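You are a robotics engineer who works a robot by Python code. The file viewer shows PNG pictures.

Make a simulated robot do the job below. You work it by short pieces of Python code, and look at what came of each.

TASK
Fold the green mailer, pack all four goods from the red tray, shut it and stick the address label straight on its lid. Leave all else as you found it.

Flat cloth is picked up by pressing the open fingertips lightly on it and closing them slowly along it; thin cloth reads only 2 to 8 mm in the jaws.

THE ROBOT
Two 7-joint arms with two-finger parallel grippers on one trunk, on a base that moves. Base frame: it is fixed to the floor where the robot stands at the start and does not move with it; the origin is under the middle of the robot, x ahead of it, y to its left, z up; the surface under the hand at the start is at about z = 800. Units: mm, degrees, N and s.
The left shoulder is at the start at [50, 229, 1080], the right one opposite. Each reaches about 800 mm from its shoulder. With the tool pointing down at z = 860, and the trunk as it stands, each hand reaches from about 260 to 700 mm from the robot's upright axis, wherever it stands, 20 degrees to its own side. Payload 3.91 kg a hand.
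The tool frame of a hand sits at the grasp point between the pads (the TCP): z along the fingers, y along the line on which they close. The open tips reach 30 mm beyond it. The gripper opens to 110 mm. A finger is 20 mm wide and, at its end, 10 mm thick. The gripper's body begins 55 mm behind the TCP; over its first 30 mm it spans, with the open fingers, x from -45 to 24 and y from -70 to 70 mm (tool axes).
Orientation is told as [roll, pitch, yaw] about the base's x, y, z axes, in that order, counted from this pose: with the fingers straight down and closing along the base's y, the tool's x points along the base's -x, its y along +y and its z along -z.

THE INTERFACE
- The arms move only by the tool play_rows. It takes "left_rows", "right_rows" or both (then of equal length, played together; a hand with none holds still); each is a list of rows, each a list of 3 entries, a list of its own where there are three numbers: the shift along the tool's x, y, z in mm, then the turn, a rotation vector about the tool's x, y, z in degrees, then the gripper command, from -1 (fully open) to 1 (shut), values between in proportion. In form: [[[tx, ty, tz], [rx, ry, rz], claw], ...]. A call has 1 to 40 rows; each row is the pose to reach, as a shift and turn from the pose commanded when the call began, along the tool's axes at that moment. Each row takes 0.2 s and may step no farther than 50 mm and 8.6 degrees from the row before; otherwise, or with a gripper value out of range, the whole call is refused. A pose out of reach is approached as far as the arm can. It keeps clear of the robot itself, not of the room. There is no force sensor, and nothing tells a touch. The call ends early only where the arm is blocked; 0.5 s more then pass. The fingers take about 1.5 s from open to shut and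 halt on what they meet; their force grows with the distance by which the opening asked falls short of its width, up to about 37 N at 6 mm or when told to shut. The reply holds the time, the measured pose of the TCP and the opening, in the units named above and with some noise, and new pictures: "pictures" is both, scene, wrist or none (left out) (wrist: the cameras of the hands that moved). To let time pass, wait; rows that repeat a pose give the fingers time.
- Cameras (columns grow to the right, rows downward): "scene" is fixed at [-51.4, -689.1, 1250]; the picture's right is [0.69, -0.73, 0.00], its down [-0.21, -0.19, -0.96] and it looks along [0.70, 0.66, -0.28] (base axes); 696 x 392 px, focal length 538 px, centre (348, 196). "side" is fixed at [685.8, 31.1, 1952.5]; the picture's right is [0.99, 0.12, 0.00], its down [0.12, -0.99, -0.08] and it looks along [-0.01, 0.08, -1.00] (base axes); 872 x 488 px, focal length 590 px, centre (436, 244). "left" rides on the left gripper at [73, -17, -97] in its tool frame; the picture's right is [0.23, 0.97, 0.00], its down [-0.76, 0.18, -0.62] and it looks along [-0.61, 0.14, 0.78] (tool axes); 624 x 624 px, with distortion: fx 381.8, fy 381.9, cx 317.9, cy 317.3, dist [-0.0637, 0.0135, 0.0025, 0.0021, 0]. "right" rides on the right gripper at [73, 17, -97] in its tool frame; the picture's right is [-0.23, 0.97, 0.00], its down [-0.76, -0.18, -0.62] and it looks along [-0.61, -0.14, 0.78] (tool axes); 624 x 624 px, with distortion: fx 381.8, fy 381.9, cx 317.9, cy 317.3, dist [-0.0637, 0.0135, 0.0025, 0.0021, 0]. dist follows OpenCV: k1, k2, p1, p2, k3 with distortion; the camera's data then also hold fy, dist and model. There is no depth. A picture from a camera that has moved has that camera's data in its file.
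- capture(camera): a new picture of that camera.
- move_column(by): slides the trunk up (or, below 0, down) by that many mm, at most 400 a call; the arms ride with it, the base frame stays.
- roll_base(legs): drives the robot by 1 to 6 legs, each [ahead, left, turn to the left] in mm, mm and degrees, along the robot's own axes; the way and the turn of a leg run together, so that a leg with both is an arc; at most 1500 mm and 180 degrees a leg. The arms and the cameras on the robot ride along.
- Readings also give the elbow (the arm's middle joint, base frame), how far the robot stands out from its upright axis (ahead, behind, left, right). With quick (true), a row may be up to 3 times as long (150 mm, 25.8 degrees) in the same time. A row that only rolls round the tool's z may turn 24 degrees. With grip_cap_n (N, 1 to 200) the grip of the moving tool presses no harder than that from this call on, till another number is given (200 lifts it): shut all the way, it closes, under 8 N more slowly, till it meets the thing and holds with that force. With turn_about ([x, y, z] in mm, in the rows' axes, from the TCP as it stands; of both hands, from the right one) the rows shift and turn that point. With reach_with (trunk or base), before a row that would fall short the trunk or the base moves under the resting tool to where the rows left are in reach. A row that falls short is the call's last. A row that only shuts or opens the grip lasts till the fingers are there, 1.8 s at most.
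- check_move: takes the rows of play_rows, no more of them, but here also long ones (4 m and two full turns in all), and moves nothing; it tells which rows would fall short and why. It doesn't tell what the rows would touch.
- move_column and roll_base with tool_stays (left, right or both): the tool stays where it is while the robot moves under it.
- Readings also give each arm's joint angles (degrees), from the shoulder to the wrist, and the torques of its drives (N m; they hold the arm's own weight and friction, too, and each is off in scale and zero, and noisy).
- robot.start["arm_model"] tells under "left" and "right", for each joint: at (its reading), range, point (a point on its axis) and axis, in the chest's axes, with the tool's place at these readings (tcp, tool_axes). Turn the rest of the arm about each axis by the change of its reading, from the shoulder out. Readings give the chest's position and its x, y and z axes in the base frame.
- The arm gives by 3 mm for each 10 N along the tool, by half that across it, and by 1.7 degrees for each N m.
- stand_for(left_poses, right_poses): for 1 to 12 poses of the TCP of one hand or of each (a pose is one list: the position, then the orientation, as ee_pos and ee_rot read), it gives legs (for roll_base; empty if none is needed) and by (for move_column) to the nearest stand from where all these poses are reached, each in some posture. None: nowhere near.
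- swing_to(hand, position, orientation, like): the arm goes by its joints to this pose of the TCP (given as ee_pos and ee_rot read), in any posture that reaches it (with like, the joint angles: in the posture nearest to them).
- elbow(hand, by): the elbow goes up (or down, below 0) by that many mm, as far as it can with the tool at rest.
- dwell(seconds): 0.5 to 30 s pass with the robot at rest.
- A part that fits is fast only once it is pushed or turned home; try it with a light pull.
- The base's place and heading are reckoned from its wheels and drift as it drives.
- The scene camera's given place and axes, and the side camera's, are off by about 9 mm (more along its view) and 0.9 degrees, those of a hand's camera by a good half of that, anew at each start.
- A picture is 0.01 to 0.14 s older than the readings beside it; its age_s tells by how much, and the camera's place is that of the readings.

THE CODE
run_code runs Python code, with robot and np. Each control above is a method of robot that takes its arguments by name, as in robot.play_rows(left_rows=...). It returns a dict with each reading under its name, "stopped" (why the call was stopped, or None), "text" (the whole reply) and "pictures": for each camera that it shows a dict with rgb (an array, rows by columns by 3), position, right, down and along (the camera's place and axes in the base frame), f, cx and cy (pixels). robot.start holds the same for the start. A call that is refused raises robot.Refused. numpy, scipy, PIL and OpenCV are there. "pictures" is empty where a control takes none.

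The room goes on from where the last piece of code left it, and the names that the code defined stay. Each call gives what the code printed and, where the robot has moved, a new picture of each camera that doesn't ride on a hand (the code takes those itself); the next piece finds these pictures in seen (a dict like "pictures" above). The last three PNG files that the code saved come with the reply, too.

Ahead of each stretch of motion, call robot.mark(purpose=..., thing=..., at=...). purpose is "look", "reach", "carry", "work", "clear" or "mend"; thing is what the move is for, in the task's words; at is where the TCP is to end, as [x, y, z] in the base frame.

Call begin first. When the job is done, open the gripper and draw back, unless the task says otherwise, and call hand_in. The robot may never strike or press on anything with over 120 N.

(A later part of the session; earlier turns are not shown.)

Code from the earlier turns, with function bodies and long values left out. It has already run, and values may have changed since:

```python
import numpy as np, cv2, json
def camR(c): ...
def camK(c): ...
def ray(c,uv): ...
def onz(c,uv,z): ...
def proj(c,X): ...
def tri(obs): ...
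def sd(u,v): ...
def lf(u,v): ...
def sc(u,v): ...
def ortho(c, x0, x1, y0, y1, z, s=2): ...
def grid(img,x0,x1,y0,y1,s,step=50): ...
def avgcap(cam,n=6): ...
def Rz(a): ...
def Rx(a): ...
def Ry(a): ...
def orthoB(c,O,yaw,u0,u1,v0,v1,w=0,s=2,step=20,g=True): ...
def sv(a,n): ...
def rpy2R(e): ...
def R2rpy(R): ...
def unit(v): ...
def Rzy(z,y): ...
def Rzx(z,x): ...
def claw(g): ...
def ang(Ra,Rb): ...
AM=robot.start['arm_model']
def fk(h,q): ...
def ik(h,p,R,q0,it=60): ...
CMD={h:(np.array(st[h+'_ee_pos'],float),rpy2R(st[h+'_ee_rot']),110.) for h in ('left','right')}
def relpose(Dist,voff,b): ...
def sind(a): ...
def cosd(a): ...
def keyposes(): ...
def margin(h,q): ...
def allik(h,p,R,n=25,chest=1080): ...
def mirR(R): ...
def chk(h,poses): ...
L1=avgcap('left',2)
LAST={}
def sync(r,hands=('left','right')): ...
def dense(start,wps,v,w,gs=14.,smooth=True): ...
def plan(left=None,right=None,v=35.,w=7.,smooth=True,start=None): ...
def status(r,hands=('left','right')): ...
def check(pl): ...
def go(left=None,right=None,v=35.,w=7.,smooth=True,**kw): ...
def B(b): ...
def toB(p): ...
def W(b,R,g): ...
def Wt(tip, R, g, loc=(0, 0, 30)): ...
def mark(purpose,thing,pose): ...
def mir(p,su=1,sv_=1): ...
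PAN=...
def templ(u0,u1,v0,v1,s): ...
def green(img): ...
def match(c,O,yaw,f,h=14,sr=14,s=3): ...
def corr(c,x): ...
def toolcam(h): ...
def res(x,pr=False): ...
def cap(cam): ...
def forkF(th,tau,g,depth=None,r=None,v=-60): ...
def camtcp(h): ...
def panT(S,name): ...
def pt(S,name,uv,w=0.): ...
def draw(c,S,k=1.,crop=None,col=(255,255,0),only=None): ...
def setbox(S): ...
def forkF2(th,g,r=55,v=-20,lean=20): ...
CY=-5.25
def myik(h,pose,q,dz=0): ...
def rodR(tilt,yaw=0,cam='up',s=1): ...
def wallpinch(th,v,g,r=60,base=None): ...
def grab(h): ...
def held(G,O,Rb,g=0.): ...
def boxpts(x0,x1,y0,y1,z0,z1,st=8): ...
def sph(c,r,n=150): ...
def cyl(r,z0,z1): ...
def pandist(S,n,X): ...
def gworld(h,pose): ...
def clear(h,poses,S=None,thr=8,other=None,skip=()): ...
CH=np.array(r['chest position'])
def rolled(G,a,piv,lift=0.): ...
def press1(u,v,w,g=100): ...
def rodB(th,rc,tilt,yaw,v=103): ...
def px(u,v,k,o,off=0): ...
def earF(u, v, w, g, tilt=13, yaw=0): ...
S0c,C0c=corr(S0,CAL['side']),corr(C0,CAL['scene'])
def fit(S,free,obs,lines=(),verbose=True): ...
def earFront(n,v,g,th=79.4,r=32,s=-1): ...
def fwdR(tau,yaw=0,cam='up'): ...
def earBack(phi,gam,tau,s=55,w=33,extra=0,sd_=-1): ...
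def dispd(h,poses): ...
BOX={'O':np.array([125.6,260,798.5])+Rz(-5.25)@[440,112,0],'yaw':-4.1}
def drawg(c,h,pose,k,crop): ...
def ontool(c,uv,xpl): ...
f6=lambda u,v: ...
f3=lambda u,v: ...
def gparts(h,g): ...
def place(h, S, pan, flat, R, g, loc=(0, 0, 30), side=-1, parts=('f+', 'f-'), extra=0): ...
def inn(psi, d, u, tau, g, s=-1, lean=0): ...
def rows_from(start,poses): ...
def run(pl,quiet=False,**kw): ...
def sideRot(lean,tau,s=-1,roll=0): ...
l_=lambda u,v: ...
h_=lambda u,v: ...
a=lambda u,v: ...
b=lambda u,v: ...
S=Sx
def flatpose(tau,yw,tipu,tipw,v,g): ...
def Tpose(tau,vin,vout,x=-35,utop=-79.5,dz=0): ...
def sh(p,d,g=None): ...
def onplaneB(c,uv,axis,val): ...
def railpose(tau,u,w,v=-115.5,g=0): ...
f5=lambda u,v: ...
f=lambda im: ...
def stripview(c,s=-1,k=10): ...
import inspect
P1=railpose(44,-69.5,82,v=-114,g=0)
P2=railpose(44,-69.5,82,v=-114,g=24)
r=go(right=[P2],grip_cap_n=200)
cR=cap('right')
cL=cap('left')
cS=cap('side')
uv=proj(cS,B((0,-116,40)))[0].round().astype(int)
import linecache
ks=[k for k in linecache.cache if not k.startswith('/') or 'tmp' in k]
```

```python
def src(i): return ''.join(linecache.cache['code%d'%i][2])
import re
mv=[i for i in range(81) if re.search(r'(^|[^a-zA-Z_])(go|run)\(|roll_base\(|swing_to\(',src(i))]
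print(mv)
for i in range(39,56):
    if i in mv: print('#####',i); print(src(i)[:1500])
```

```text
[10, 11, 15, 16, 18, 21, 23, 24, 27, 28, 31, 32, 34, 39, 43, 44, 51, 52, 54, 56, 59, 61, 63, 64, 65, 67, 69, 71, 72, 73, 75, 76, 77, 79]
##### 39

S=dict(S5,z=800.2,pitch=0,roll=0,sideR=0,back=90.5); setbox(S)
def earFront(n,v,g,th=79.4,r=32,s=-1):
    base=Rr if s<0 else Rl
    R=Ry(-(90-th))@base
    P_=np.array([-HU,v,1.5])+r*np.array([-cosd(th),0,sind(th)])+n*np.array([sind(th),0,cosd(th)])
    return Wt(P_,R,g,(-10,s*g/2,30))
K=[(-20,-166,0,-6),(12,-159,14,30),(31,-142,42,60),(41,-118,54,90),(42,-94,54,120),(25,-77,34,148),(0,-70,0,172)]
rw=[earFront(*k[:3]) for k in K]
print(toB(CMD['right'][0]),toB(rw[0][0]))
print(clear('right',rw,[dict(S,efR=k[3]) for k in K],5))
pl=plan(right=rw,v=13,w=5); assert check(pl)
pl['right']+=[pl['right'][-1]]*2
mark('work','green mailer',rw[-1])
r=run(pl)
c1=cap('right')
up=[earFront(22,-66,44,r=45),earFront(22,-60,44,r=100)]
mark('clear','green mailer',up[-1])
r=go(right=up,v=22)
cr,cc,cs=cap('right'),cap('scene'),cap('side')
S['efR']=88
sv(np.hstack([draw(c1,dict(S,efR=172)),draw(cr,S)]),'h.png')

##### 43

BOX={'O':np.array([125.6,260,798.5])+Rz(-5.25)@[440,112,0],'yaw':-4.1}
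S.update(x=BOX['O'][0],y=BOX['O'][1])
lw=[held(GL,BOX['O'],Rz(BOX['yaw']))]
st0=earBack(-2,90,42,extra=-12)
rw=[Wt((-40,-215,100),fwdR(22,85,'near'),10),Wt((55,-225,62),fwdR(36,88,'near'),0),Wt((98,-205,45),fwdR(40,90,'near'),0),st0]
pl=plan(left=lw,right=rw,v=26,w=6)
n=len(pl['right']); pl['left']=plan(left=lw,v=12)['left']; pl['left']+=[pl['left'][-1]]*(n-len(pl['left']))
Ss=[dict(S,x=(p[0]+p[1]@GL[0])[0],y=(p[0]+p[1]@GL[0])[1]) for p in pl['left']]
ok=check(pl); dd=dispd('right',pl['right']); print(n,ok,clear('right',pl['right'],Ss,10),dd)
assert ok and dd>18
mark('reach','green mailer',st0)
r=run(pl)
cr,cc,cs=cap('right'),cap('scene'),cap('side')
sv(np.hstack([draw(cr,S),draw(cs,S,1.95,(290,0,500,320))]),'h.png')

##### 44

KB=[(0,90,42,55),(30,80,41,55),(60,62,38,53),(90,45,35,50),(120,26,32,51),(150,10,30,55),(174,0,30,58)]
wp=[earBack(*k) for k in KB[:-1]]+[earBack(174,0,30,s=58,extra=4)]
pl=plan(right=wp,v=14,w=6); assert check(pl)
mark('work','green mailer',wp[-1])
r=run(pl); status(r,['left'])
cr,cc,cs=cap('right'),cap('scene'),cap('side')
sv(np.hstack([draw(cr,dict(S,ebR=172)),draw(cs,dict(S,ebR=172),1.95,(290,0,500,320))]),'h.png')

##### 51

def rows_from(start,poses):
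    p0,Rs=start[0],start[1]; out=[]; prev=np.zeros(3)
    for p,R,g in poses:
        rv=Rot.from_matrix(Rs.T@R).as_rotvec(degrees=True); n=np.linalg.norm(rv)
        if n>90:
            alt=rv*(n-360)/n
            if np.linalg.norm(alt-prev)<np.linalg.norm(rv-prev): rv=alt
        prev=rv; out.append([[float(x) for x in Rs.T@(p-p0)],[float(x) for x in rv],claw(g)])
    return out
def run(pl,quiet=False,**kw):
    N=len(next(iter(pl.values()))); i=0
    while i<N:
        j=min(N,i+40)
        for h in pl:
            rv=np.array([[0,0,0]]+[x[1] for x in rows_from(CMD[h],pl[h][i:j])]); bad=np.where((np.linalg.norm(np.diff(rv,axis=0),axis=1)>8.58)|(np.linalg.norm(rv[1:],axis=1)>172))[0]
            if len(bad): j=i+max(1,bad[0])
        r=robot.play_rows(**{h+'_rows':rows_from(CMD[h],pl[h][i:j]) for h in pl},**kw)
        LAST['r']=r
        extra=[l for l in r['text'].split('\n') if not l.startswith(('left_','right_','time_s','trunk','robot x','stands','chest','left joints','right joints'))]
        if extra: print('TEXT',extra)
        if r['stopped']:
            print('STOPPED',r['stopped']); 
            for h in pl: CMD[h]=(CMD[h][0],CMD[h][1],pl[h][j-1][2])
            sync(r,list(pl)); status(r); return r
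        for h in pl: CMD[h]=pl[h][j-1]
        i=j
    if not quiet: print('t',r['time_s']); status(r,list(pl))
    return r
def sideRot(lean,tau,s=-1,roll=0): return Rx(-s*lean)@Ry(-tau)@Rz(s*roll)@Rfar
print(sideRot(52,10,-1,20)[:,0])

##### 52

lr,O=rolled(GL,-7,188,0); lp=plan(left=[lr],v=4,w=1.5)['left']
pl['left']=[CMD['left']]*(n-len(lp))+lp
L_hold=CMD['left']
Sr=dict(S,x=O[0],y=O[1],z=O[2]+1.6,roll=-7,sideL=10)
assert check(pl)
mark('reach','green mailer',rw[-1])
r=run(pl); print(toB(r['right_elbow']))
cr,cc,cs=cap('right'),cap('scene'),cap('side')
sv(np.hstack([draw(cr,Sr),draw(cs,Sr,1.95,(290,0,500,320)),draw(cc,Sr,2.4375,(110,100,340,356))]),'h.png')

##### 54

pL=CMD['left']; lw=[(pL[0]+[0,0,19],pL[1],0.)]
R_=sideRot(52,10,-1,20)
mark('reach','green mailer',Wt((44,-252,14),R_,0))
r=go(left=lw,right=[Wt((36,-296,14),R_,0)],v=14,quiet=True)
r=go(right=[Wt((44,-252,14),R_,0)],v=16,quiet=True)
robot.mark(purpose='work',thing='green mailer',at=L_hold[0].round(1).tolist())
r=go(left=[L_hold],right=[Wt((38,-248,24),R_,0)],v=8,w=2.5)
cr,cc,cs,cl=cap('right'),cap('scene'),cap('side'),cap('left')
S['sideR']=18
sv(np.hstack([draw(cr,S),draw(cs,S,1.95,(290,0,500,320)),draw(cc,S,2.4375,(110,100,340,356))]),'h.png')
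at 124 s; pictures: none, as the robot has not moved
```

```python
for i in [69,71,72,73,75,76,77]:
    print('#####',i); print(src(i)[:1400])
import ast
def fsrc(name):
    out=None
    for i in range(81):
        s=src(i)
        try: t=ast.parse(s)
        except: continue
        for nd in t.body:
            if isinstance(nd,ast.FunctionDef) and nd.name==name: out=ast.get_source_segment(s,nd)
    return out
for n in ['plan','check','go','clear','gworld','allik','myik','panT','fit','draw','status','mark']:
    print(fsrc(n))
```

```text
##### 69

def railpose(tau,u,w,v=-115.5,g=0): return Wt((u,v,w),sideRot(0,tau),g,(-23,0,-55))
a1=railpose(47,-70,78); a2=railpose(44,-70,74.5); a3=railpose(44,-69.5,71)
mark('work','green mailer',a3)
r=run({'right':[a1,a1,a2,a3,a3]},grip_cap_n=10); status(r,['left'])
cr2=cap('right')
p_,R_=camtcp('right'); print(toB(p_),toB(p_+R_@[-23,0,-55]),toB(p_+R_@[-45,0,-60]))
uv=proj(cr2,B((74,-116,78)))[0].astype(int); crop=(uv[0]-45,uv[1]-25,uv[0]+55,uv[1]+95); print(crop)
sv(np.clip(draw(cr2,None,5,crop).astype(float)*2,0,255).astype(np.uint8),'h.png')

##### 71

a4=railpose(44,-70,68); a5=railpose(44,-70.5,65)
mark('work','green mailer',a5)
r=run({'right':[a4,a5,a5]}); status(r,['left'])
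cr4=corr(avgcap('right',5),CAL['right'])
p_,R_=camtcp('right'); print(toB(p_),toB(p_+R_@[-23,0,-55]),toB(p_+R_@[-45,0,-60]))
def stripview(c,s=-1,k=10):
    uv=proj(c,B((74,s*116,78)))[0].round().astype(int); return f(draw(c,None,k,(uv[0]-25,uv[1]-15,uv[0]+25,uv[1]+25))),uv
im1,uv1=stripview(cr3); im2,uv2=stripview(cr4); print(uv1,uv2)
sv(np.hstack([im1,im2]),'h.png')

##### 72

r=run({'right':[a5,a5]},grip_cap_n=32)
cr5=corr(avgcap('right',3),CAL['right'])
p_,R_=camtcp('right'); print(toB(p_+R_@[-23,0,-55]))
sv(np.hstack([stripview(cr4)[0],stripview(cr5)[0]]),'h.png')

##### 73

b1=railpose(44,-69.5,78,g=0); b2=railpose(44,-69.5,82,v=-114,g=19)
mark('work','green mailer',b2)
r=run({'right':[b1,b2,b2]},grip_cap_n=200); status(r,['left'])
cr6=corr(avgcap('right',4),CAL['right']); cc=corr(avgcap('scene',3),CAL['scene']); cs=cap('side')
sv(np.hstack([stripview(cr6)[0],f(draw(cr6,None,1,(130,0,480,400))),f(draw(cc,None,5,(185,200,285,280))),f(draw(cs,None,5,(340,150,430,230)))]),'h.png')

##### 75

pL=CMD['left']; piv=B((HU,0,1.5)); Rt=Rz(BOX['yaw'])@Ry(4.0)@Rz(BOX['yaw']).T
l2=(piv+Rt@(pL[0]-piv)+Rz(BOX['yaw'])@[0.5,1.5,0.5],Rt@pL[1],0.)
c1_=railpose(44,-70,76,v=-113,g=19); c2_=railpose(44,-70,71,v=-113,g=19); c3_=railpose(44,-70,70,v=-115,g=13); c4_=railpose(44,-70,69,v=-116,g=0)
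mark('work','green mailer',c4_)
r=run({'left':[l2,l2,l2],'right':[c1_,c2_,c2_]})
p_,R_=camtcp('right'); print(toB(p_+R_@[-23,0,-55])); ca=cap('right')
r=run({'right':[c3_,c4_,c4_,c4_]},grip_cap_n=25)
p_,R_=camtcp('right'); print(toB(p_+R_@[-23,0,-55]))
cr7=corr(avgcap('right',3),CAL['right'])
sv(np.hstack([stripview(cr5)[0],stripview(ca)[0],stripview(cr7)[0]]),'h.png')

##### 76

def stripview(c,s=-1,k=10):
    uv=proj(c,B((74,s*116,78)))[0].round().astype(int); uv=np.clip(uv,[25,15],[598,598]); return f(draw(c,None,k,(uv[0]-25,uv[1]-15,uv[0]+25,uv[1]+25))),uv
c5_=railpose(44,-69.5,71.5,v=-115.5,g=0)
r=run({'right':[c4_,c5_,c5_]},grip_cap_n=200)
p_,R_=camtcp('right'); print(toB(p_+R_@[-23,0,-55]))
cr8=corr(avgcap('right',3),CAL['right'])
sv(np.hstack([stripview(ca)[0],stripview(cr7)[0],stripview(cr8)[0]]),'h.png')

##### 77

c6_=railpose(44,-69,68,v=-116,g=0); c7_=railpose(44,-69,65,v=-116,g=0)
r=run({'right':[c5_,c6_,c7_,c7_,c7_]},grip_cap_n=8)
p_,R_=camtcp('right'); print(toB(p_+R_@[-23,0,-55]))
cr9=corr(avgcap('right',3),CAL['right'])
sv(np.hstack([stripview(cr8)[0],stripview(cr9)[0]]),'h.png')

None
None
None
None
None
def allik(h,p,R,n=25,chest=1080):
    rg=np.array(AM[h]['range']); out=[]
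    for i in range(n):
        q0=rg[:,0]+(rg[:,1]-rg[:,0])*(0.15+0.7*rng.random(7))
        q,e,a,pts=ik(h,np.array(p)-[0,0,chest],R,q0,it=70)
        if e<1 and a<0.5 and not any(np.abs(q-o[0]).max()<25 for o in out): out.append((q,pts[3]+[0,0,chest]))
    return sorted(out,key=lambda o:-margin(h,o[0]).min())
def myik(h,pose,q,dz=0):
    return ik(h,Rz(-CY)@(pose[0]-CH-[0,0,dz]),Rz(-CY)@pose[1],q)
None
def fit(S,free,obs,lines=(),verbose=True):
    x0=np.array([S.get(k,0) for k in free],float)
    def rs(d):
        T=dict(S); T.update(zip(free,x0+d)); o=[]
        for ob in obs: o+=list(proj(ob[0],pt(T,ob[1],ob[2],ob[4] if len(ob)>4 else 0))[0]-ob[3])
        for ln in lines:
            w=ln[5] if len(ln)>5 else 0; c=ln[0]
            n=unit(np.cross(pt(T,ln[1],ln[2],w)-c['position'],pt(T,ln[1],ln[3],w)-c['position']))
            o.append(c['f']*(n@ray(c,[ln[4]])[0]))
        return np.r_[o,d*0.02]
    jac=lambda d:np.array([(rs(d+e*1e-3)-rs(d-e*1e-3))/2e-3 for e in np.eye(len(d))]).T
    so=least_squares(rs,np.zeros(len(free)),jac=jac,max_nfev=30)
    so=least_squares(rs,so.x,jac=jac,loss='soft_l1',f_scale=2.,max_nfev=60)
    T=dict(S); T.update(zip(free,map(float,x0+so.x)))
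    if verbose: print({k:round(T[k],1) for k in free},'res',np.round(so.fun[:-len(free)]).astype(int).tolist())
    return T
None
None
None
at 124 s; pictures: none, as the robot has not moved
```

```python
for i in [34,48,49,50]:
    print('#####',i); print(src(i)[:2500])
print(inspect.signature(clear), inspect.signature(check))
print({k:(np.round(v,1).tolist() if k in('dustL','tuck','lid') else len(v)) for k,v in PAN.items()})
G=gworld('left',CMD['left']); print({k:v.shape for k,v in G.items()})
sv(L1['rgb'],'a.png'); print(L1['position'],L1['along'])
sv(draw(S0c,None,1.3),'b.png'); sv(draw(C0c,None,1.6),'c.png')
```

```text
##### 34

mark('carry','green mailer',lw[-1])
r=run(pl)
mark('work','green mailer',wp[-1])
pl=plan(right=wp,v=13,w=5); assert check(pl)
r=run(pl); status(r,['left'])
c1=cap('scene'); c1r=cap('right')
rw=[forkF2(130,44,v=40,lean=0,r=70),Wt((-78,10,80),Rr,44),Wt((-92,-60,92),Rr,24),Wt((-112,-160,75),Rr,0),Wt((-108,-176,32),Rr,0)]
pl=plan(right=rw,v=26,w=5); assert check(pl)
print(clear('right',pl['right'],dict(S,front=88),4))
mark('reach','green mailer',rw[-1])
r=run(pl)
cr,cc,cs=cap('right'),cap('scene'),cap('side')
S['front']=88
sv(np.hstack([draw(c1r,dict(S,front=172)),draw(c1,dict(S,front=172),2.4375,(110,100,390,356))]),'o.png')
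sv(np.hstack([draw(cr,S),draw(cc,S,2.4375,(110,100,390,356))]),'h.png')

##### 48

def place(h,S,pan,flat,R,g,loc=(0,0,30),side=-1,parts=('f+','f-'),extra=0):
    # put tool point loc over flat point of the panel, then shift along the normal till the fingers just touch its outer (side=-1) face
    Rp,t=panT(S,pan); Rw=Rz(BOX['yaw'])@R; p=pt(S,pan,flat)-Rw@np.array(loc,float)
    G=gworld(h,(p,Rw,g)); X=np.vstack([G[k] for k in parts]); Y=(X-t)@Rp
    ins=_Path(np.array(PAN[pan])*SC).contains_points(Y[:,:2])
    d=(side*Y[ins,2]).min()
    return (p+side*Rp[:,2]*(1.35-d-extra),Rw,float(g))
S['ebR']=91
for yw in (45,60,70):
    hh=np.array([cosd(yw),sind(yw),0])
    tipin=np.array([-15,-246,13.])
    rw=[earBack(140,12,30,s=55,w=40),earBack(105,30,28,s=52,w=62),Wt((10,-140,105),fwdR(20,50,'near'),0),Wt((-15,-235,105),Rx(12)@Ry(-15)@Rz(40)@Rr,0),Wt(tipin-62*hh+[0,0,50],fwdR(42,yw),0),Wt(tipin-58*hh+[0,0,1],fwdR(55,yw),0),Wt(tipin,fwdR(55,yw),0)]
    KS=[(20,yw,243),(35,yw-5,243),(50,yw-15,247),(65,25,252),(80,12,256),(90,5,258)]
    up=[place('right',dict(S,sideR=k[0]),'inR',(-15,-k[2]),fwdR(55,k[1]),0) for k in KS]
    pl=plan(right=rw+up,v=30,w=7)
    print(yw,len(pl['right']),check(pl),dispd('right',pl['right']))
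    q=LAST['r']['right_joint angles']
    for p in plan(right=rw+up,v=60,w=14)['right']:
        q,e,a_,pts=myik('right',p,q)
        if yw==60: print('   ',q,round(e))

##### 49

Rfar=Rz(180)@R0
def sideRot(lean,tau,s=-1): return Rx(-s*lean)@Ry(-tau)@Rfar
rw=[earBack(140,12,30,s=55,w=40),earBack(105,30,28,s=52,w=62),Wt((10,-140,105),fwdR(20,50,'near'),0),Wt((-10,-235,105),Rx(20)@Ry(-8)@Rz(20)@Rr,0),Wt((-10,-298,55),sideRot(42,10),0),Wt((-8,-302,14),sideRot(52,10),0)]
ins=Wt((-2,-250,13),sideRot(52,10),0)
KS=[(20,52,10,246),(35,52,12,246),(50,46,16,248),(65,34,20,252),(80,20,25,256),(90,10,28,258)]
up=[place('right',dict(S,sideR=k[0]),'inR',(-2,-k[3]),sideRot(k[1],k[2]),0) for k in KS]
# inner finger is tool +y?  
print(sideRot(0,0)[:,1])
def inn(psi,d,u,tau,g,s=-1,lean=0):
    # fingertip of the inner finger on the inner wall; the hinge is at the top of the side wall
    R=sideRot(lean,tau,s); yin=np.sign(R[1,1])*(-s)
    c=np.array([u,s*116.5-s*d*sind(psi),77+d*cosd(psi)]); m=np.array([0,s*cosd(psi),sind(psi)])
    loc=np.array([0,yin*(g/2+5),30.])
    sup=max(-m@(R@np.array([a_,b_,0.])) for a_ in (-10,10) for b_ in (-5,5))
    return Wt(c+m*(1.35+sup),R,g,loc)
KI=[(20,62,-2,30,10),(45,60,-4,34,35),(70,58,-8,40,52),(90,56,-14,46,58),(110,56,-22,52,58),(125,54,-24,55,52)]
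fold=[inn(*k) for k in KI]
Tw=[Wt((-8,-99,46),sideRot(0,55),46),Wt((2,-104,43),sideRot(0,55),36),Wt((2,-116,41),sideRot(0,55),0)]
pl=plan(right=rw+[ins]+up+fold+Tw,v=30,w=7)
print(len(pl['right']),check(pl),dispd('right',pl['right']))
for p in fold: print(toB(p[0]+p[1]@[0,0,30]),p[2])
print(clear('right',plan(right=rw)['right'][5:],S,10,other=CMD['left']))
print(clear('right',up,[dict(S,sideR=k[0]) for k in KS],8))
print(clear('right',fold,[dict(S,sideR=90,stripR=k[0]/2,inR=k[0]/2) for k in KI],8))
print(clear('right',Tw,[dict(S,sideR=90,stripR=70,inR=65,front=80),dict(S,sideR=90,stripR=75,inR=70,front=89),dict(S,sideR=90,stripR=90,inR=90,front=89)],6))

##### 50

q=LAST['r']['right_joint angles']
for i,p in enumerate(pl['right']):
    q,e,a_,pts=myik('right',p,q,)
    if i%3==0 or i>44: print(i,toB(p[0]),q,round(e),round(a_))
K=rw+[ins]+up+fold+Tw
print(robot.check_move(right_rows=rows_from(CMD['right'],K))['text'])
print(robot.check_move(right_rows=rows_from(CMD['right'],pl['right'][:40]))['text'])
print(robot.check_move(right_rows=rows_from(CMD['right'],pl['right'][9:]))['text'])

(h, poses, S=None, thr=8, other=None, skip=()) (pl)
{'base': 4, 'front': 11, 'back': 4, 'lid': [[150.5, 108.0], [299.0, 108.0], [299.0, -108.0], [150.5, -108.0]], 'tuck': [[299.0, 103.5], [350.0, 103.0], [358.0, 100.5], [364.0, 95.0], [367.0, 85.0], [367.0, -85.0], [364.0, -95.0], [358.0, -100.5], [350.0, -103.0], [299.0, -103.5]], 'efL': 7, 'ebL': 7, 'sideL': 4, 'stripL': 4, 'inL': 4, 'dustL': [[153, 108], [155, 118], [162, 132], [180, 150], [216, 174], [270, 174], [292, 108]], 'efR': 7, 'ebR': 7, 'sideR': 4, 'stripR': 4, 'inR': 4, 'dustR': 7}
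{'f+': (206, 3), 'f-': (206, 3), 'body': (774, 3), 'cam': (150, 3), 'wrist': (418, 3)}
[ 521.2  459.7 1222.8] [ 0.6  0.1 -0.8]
at 124 s; pictures: a.png, b.png, c.png
```

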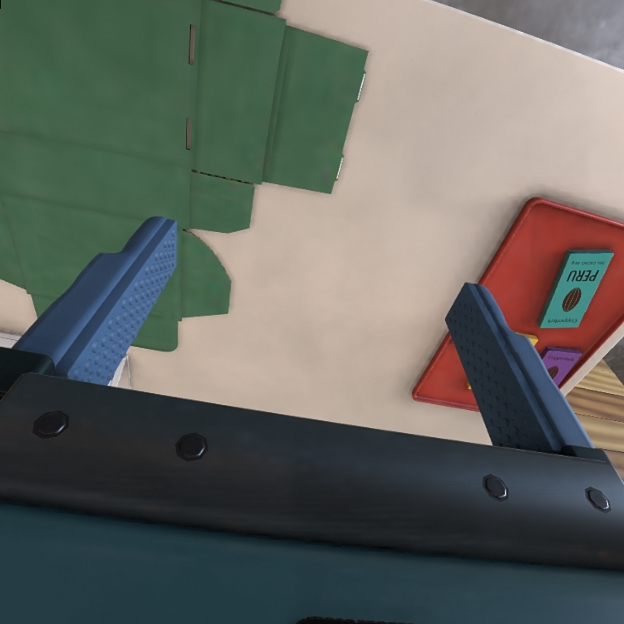

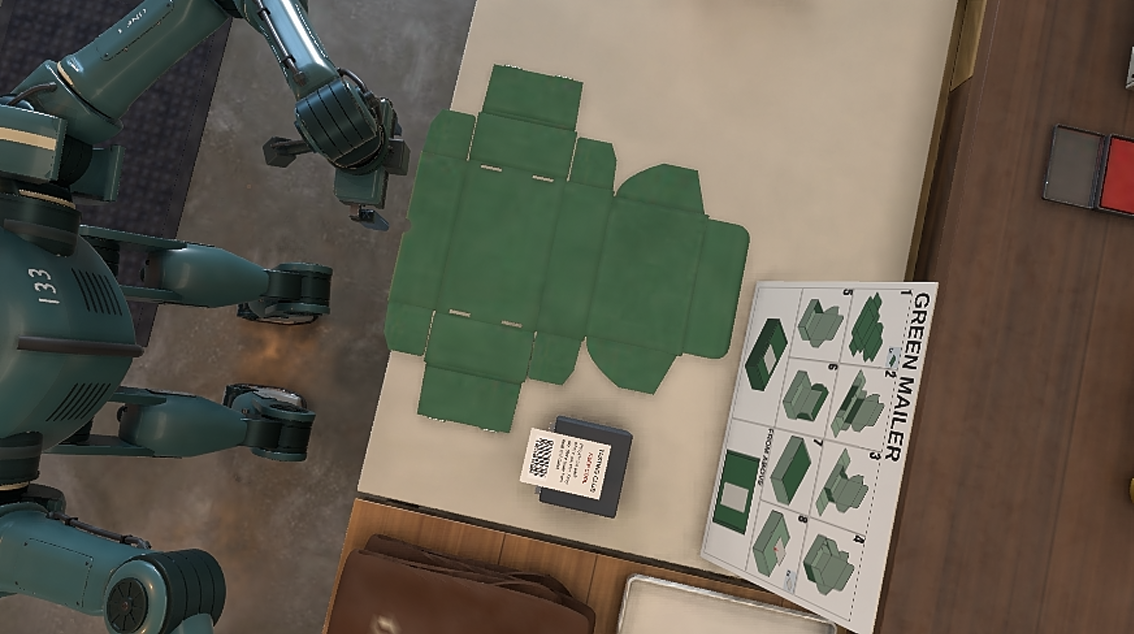

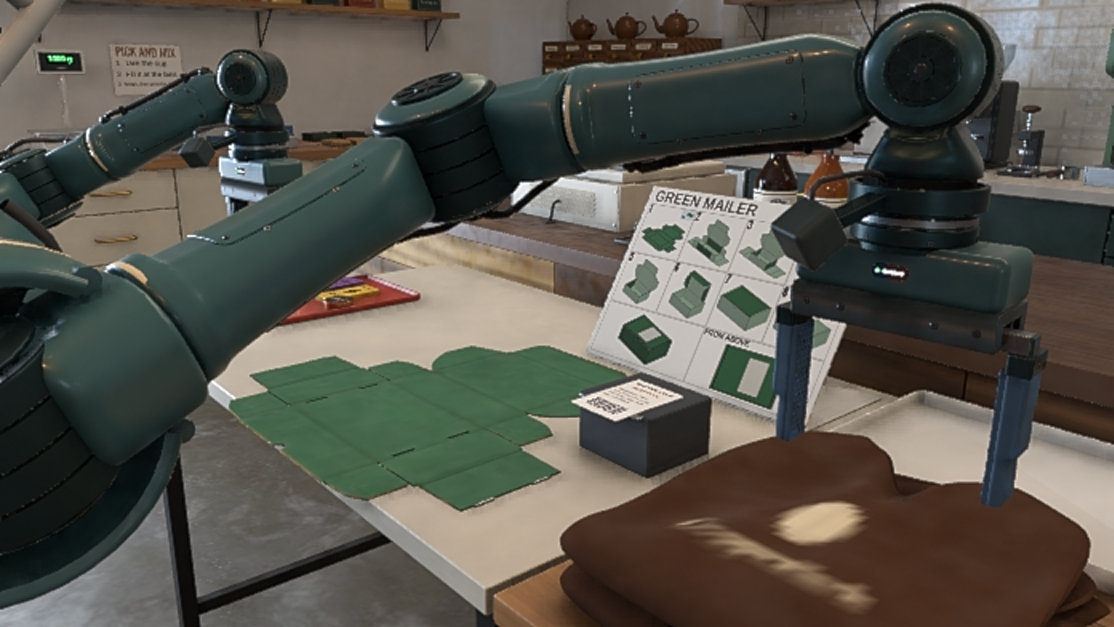

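```python
print(AM['right']['range'],AM['left']['range'],CH,CY)
r=LAST['r']; qR=np.array(r['right_joint angles']); qL=np.array(r['left_joint angles'])
q,e,a_,pts=myik('right',CMD['right'],qR); print(q,e,a_); print(np.round(np.array(pts)))
def ikat(h,pose,q,dx=0,dy=0,dz=0,dyaw=0):
    ch=CH+Rz(CY)@[dx,dy,dz]; cy=CY+dyaw
    return ik(h,Rz(-cy)@(pose[0]-ch),Rz(-cy)@pose[1],q)
hold=railpose(44,-69.5,80,v=-115.5)
for fw in (0,50,90):
    q=qR.copy(); print('box forward',fw)
    for t in np.linspace(0,1,13):
        q,e,a_,pts=ikat('right',sh(hold,(fw*min(1,3*t),0,0)),q,0,300*t)
        if round(t*12)%3==0: print('  dy',round(300*t),np.round(q),round(e),round(margin('right',q).min()),np.round(pts[3]))
# goods
for nm,uv in [('peru',(577,289)),('purple',(560,368)),('yellow',(530,342)),('tray c1',(533,199)),('tray c2',(413,397))]:
    print(nm,np.round(onz(L1,[uv],812)))
```

```text
[[-66.0, 170.0], [-23.0, 147.0], [-147.0, 147.0], [2.0, 144.0], [-164.0, 164.0], [-115.0, 115.0], [-172.0, 172.0]] [[-66.0, 170.0], [-23.0, 147.0], [-147.0, 147.0], [2.0, 144.0], [-164.0, 164.0], [-115.0, 115.0], [-172.0, 172.0]] [ 125.8  260.9 1101.5] -5.25
[  87.6   13.3 -109.4  118.    36.4  -89.2  -67.1] 3.7837469188645116e-13 5.31896447212297e-14
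[[  50. -165.    0.]
 [  50. -229.    0.]
 [ 140. -250.   -4.]
 [ 355. -282.  -20.]
 [ 348. -189.  -51.]
 [ 291.   -2. -108.]
 [ 329.   -1. -147.]]
box forward 0
  dy 0 [  87.   14. -109.  118.   36.  -89.  -67.] 0 26 [ 355. -284.  -22.]
  dy 75 [  76.   32. -101.  128.   26.  -91.  -80.] 0 16 [ 316. -375.  -68.]
  dy 150 [ 66.  49. -90. 134.  22. -85. -92.] 0 10 [ 249. -450.  -90.]
  dy 225 [  57.   66.  -81.  136.   23.  -73. -101.] 0 8 [ 174. -503.  -77.]
  dy 300 [  49.   80.  -72.  134.   27.  -57. -109.] 0 10 [ 108. -531.  -42.]
box forward 50
  dy 0 [  87.   14. -109.  118.   36.  -89.  -67.] 0 26 [ 355. -284.  -22.]
  dy 75 [ 75.  32. -97. 121.  27. -86. -86.] 0 23 [ 314. -376.  -72.]
  dy 150 [ 68.  47. -89. 124.  26. -79. -97.] 0 20 [ 261. -441.  -84.]
  dy 225 [  63.   61.  -82.  126.   27.  -69. -105.] 0 18 [ 200. -491.  -75.]
  dy 300 [  58.   74.  -78.  124.   32.  -56. -113.] 0 20 [ 143. -521.  -52.]
box forward 90
  dy 0 [  87.   14. -109.  118.   36.  -89.  -67.] 0 26 [ 355. -284.  -22.]
  dy 75 [ 75.  31. -95. 115.  28. -82. -90.] 0 29 [ 315. -373.  -74.]
  dy 150 [  70.   44.  -88.  116.   28.  -74. -100.] 0 28 [ 272. -431.  -81.]
  dy 225 [  66.   57.  -84.  118.   31.  -65. -108.] 0 26 [ 220. -479.  -72.]
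  dy 300 [  64.   68.  -81.  116.   36.  -55. -116.] 0 28 [ 171. -510.  -55.]
peru [[751. 840. 812.]]
purple [[895. 897. 812.]]
yellow [[849. 821. 812.]]
tray c1 [[644. 721. 812.]]
tray c2 [[992. 684. 812.]]
at 124 s; pictures: none, as the robot has not moved
```

```python
for nm,uvs,z in [('peru',[(568,250),(614,252),(579,327),(540,327)],816),('purple',[(548,349),(583,354),(560,385)],816),('yellow',[(521,336),(538,338),(468,385)],816),('tray',[(533,199),(413,397),(476,409),(623,222),(623,322),(562,390)],818)]:
    P=onz(L1,uvs,z); print(nm,np.round(P[:,:2]).tolist(),np.round(np.linalg.norm(np.diff(P,axis=0),axis=1)))
print('table front',np.round(onz(L1,[(430,0),(623,68)],798.5)),'left end',np.round(onz(L1,[(623,345),(563,400)],798.5)))
cs=cap('side'); cc=cap('scene')
print('table corner',np.round(onz(cc,[(91,212)],798.5)),'leg foot',np.round(onz(cc,[(115,391)],0)))
sv(np.hstack([draw(L1,None,3,(400,180,624,430)),cv2.resize(draw(C0c,None,8,(160,160,280,215)),(1636,750))[:, :1200]]),'a.png')
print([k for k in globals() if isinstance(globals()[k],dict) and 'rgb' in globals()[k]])
```

```text
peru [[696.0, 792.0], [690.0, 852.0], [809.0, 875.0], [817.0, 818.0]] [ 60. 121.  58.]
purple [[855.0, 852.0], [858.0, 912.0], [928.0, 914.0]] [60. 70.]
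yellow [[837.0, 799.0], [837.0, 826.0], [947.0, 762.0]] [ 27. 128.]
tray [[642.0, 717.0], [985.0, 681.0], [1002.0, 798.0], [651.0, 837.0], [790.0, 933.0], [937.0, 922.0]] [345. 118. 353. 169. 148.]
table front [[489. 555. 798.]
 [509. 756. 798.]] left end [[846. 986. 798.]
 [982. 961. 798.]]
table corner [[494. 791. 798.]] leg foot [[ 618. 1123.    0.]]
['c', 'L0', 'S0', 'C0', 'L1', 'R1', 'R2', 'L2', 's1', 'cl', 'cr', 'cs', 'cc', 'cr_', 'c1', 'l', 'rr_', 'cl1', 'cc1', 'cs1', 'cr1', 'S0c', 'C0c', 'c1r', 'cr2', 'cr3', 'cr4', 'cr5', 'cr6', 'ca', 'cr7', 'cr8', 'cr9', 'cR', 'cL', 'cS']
at 124 s; pictures: a.png
```

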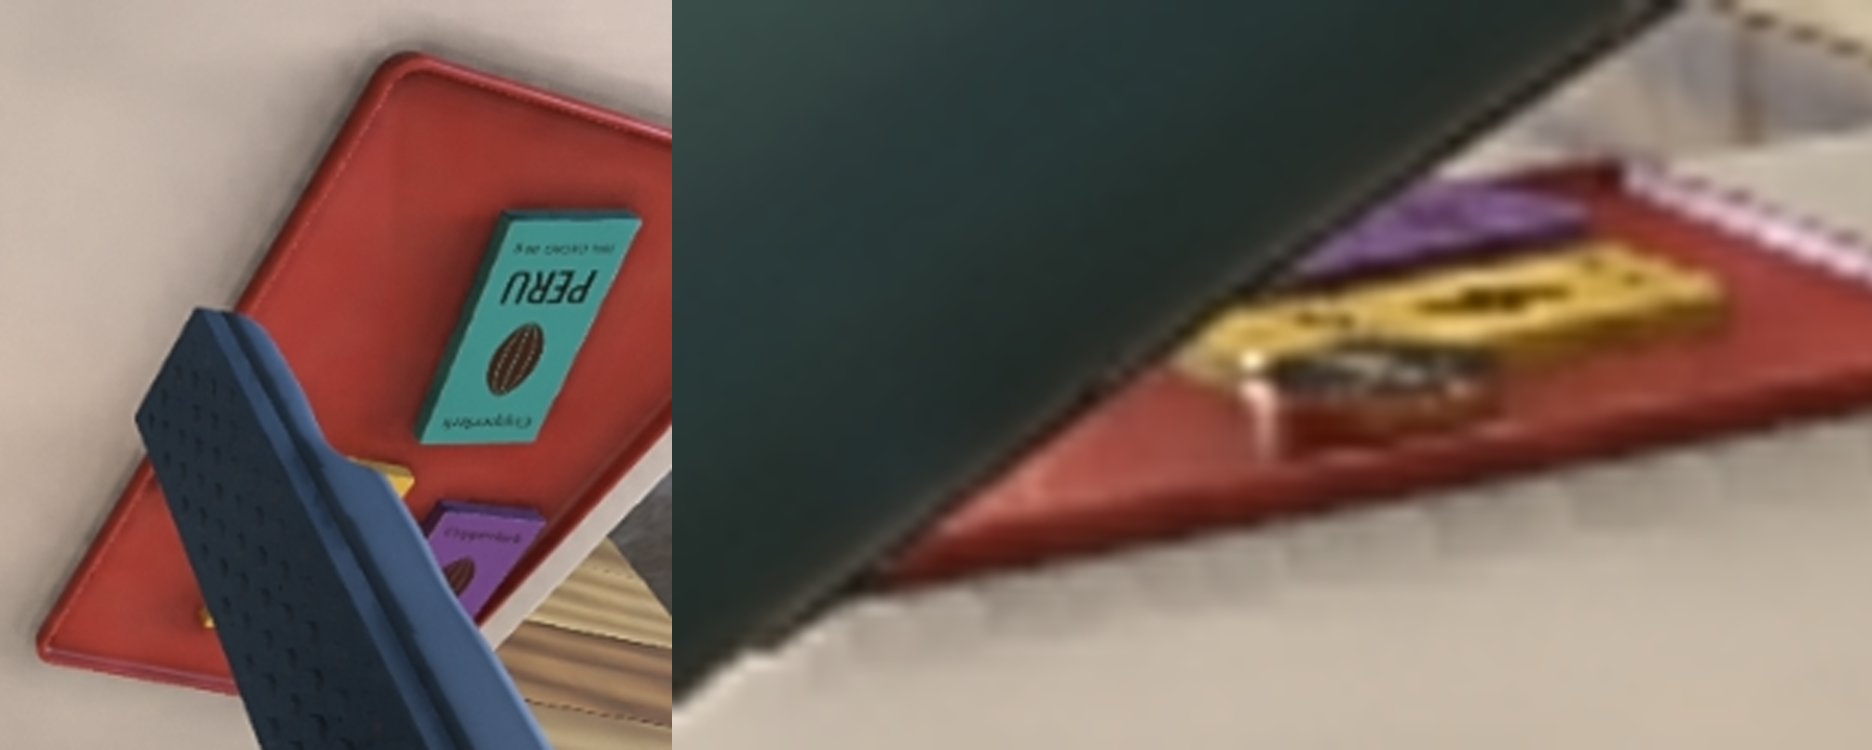

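```python
S.update(stripR=90,inR=90,sideR=90,front=87,back=88.5)
def rodL(tilt,roll): return Rzx(np.array([0,-cosd(tilt),-sind(tilt)]),np.array([0,-sind(tilt),cosd(tilt)]))@Rz(roll)
hold=railpose(44,-69.5,80,v=-115.5,g=0)
pL=CMD['left']; print(toB(pL[0]+pL[1]@[0,0,30]))
lw=[sh(pL,(0,2,0),20),sh(pL,(-3,62,6),20),Wt((40,190,72),rodL(30,42),8),Wt((-40,215,70),rodL(55,100),0),Wt((-104,204,48),rodL(80,156),0),earFront(-30,172,0,th=87,s=1)]
pl=plan(left=lw,v=30,w=8)
print(len(pl['left']),check(pl))
print(clear('left',pl['left'][3:],dict(S,ebL=91),12,other=hold))
q=qL.copy()
for i,p in enumerate(pl['left']):
    q,e,a_,pts=myik('left',p,q)
    if i%4==0: print(i,np.round(toB(p[0]+p[1]@[0,0,30])),np.round(q),round(e))
K=[(-20,166,0,-6),(12,159,14,30),(31,142,42,60),(41,118,54,90),(42,94,54,120),(25,77,34,148),(0,70,0,172)]
ew=[earFront(*k[:3],th=87,s=1) for k in K]
print(clear('left',ew,[dict(S,ebL=91,efL=k[3]) for k in K],6,other=hold))
```

```text
[78.7 83.8 45.3]
30 True
f-/efL 10@20[19-22]; f+/efL 3@25[21-26]
0 [79. 84. 45.] [ 40.  35. -27.  56. 121. -94.  91.] 0
4 [ 73. 157.  54.] [  44.   40.  -28.   49.  122. -102.   80.] 0
8 [ 48. 185.  70.] [ 40.  52. -30.  67. 121. -95.  59.] 0
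12 [ 13. 201.  72.] [ 39.  63. -35.  80. 120. -90.  35.] 0
16 [-29. 213.  71.] [ 37.  75. -38.  97. 116. -83.  12.] 0
20 [-68. 215.  65.] [ 40.  82. -44. 110. 109. -81.  -7.] 0
24 [-100.  207.   52.] [ 48.  85. -53. 123.  96. -80. -22.] 0
28 [-108.  186.   35.] [ 61.  79. -70. 132.  79. -85. -33.] 0
f+/efL -1@6[0-6]; f+/front -1@6[6-6]; f-/front -1@6[6-6]; f-/efL 3@6[6-6]
at 124 s; pictures: scene, side
```

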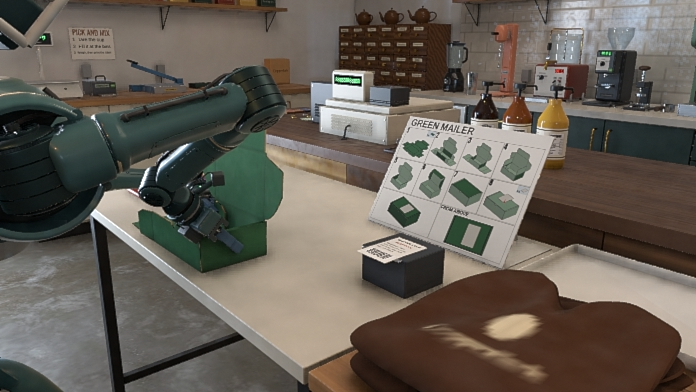

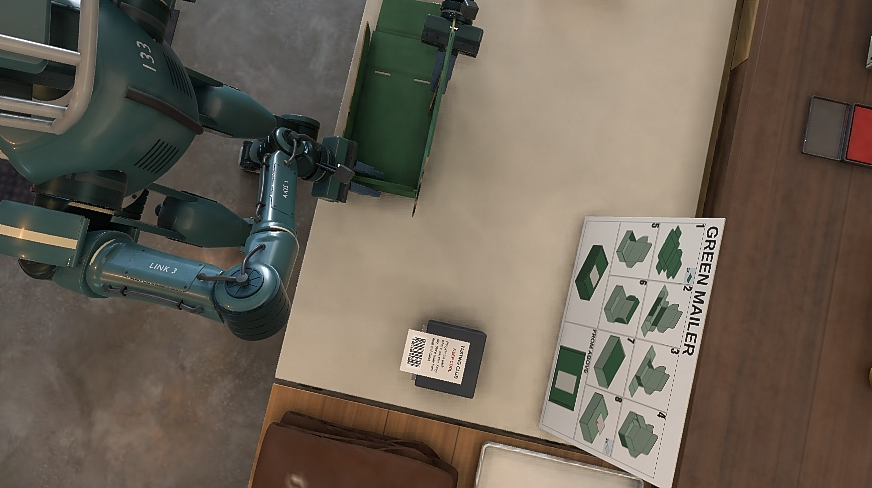

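```python
lw=[sh(pL,(0,2,0),20),sh(pL,(-3,62,6),20),Wt((40,190,72),rodL(30,42),8),Wt((-40,220,70),rodL(55,100),0),Wt((-113,214,48),rodL(80,156),0),earFront(-32,174,0,th=87,s=1)]
pl=plan(left=lw,v=30,w=8)
print(clear('left',pl['left'][3:],dict(S,ebL=91),14,other=hold))
mark('reach','green mailer',hold)
r=run({'right':[hold,hold]})
mark('reach','green mailer',lw[-1])
r=run(pl); status(r,['right'])
S['ebL']=91
cl,cr,cc,cs=cap('left'),cap('right'),cap('scene'),cap('side')
sv(np.hstack([draw(cl,S),draw(cs,S,2.6,(290,0,500,240)),draw(cr,S)]),'h.png')
```

```text
f+/efL 5@26[24-26]
t 124.3
  right box [ -15.2 -114.8   58.3] err [-0.5  0.7  1.9] rot [-0.1 -0.1  0.1] gap 9.0 q [104, 5, -124, 118, 45, -77, -53] tau [10.41, -0.01, 3.99, 0.51, -0.14, -0.5, -0.01]
t 130.9
  left box [-112.   183.2   60.7] err [-0.4 -0.8 -1. ] rot [ 0.6 -0.3  0.4] gap 0.0 q [37, 74, -44, 134, 74, -93, -36] tau [9.05, 5.37, 6.45, 1.67, -0.11, -0.02, -0.01]
  right box [ -15.4 -114.6   58.3] err [-0.7  0.9  1.9] rot [-0.  -0.2 -0. ] gap 8.6 q [104, 5, -124, 118, 45, -77, -53] tau [10.13, -0.22, 3.49, 0.72, -0.46, -0.47, 0.19]
at 131 s; pictures: scene, side, h.png
```

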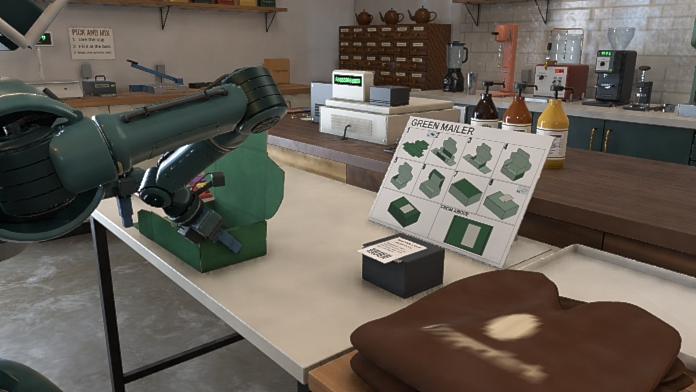

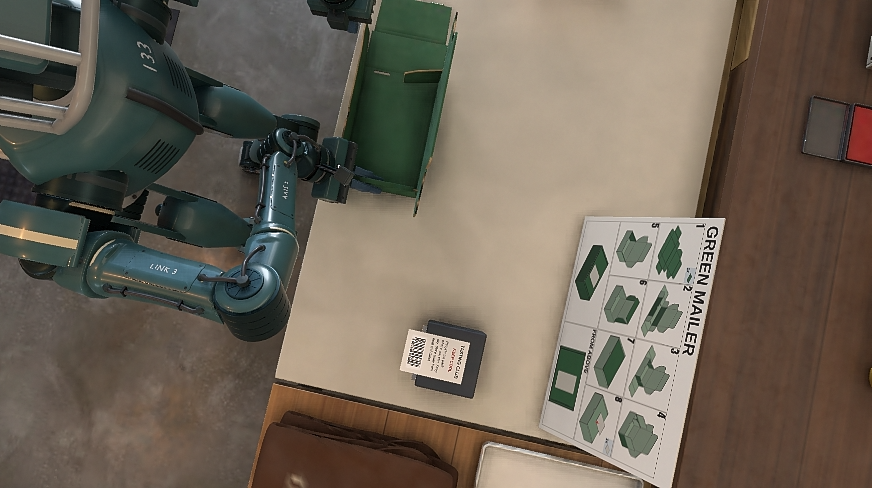

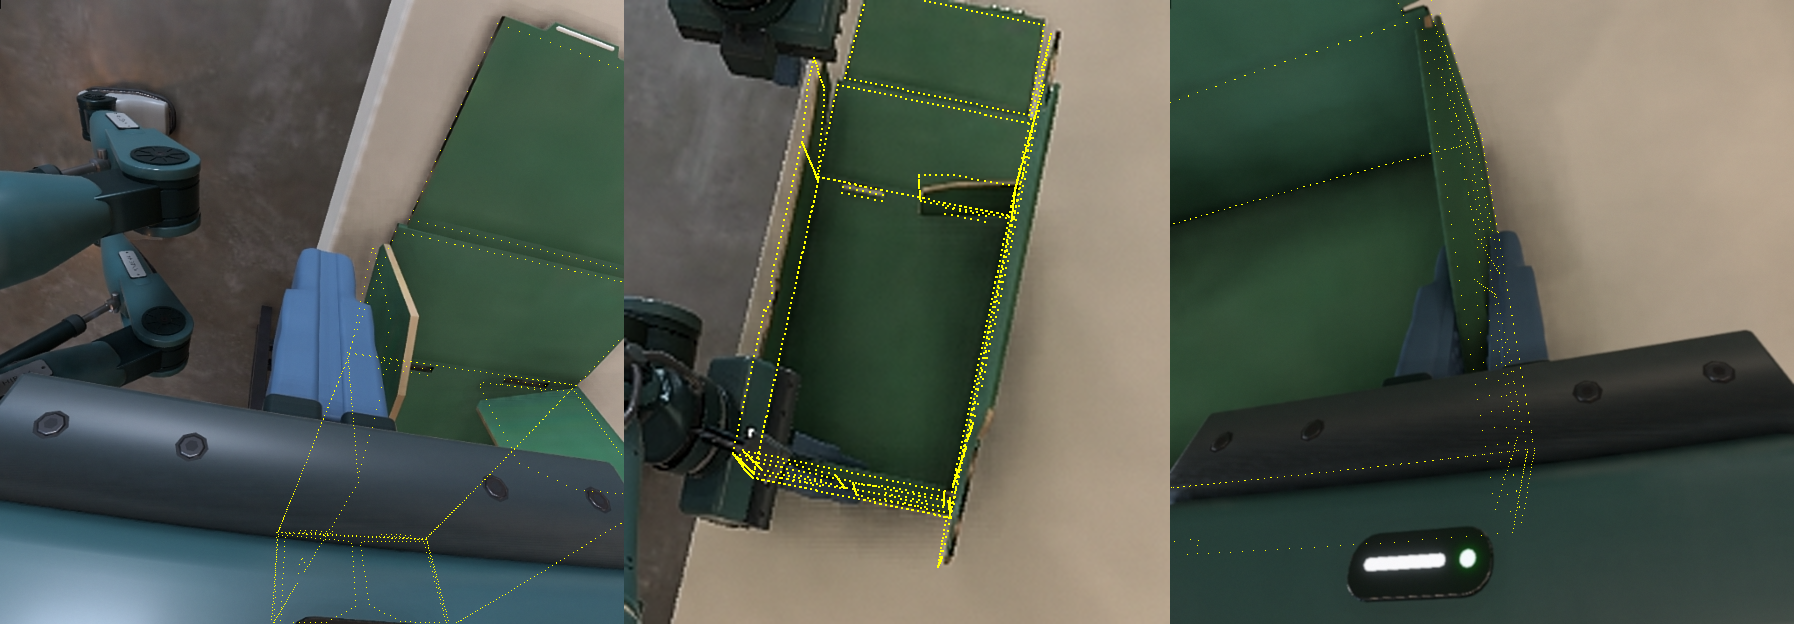

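```python
print(PAN['efL'],PAN['ebL'],PAN['inL'],PAN['sideL'])
sv(np.hstack([draw(cl,None,3,(340,190,624,470)),draw(cs,None,6,(340,0,480,140))]),'h.png')
```

```text
[(-79, 116.5), (-79, 184), (-80.5, 187), (-83, 188), (-132, 188), (-145, 162), (-148, 116.5)] [(79, 116.5), (79, 184), (80.5, 187), (83, 188), (132, 188), (145, 162), (148, 116.5)] [(-73, 201), (73, 201), (70, 274), (-70, 274)] [(-77, 119.5), (77, 119.5), (77, 194.5), (-77, 194.5)]
at 131 s; pictures: h.png
```

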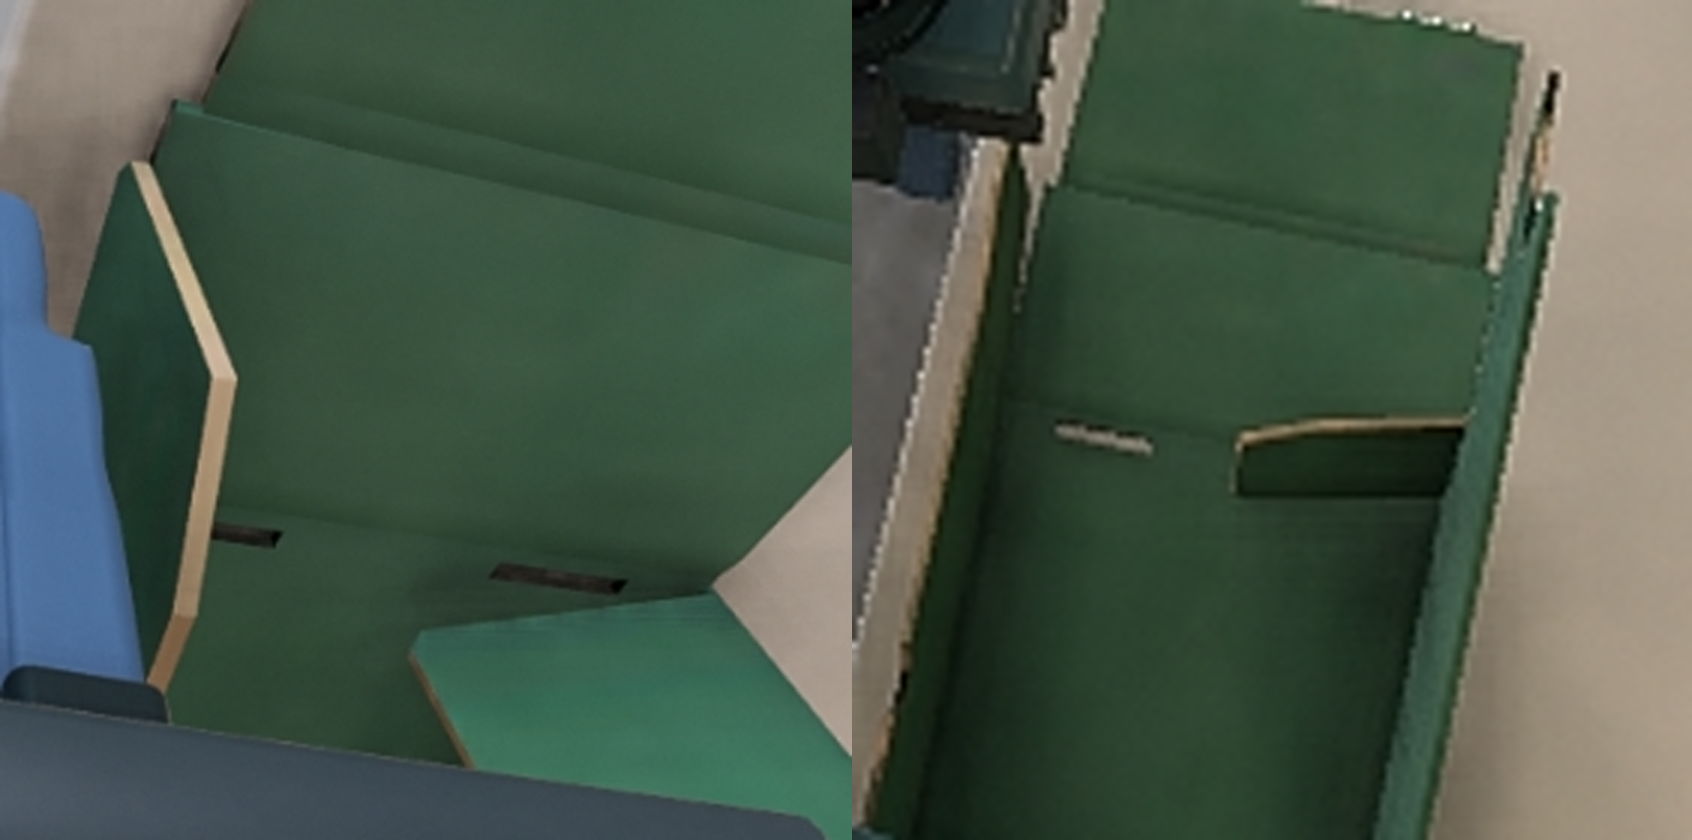

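```python
l_=lambda u,v:px(u,v,3,(340,190)); s_=lambda u,v:px(u,v,6,(340,0),852)
ob=[(cl,'efL',(-83,188),l_(140,163)),(cl,'efL',(-132,188),l_(225,379)),(cl,'efL',(-145,162),l_(186,617)),(cl,'sideL',(-77,194.5),l_(175,101),1),(cl,'base',(40.5,113.3),l_(559,578)),(cl,'base',(76,119.5),l_(713,584),1),(cl,'ebL',(81,188),l_(415,645)),(cl,'inL',(-70,274),(502,16),1),
(cs,'base',(-40.5,113.3),s_(1104,438)),(cs,'ebL',(132,188),s_(1240,439)),(cs,'ebL',(81,188),s_(1237,493)),(cs,'ebL',(145,162),s_(1318,424)),(cs,'inL',(70,274),s_(1522,44)),(cs,'sideL',(-77,194.5),s_(1046,186)),(cs,'efL',(-132,188),s_(1010,148)),(cs,'dustL',(270,174),s_(1553,73)),(cs,'tuck',(360,99),s_(1553,197)),(cs,'dustR',(270,-174),px(946,564,2.6,(290,0),624))]
Sx=fit(S,['x','y','yaw','front','efL','back','ebL','lid'],ob)
```

```text
{'x': 571.5, 'y': 336.5, 'yaw': -4.9, 'front': 90.5, 'efL': -4.4, 'back': 84.1, 'ebL': 102.4, 'lid': 1.2} res [0, 1, 1, 0, -1, 3, 0, 3, -1, 0, 0, -1, -2, 0, 1, -2, 0, 0, 0, -1, -1, -1, 2, 0, 0, 1, 0, 0, 1, -3, 1, 0, -1, 0, 2, -4]
at 131 s; pictures: none, as the robot has not moved
```

```python
S=dict(Sx); setbox(S)
K=[(-14,166,0,-4),(12,159,14,30),(31,142,42,60),(41,118,54,90),(42,94,54,120),(25,77,36,148),(1.5,70,0,172)]
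ew=[earFront(*k[:3],th=90,s=1) for k in K]
pl=plan(left=ew,v=14,w=5); assert check(pl)
pl['left']+=[pl['left'][-1]]*2
mark('work','green mailer',ew[-1])
r=run(pl); status(r,['right'])
c1=cap('left')
up=[earFront(22,66,42,th=90,r=45,s=1),earFront(20,62,42,th=90,r=100,s=1)]
mark('clear','green mailer',up[-1])
r=go(left=up,v=24)
cl,cc,cs=cap('left'),cap('scene'),cap('side')
S['efL']=90
sv(np.hstack([draw(c1,dict(S,efL=172)),draw(cl,S),draw(cs,S,2.6,(290,0,500,240))]),'h.png')
```

```text
t 134.5
  left box [-72.7  82.   62.2] err [ 2.2  2.  -1.3] rot [ 1.1 -0.6  0.6] gap 8.4 q [55, 50, -61, 125, 72, -104, -22] tau [11.55, -0.02, 6.23, 3.04, 0.61, 0.83, -0.22]
  right box [ -14.1 -118.4   57.8] err [ 0.2 -0.4  1.4] rot [-0.2 -0.1  0.2] gap 8.6 q [104, 5, -124, 118, 45, -76, -53] tau [9.97, -0.61, 4.84, 0.96, -0.08, 0.68, 0.02]
t 137.0
  left box [-76.3  72.7 129.4] err [ 1.1  0.7 -2.1] rot [ 0.9 -0.4  0.2] gap 42.0 q [72, 50, -67, 126, 86, -105, -16] tau [13.12, 1.46, 7.12, 0.75, -0.08, 0.07, 0.02]
at 137 s; pictures: scene, side, h.png
```

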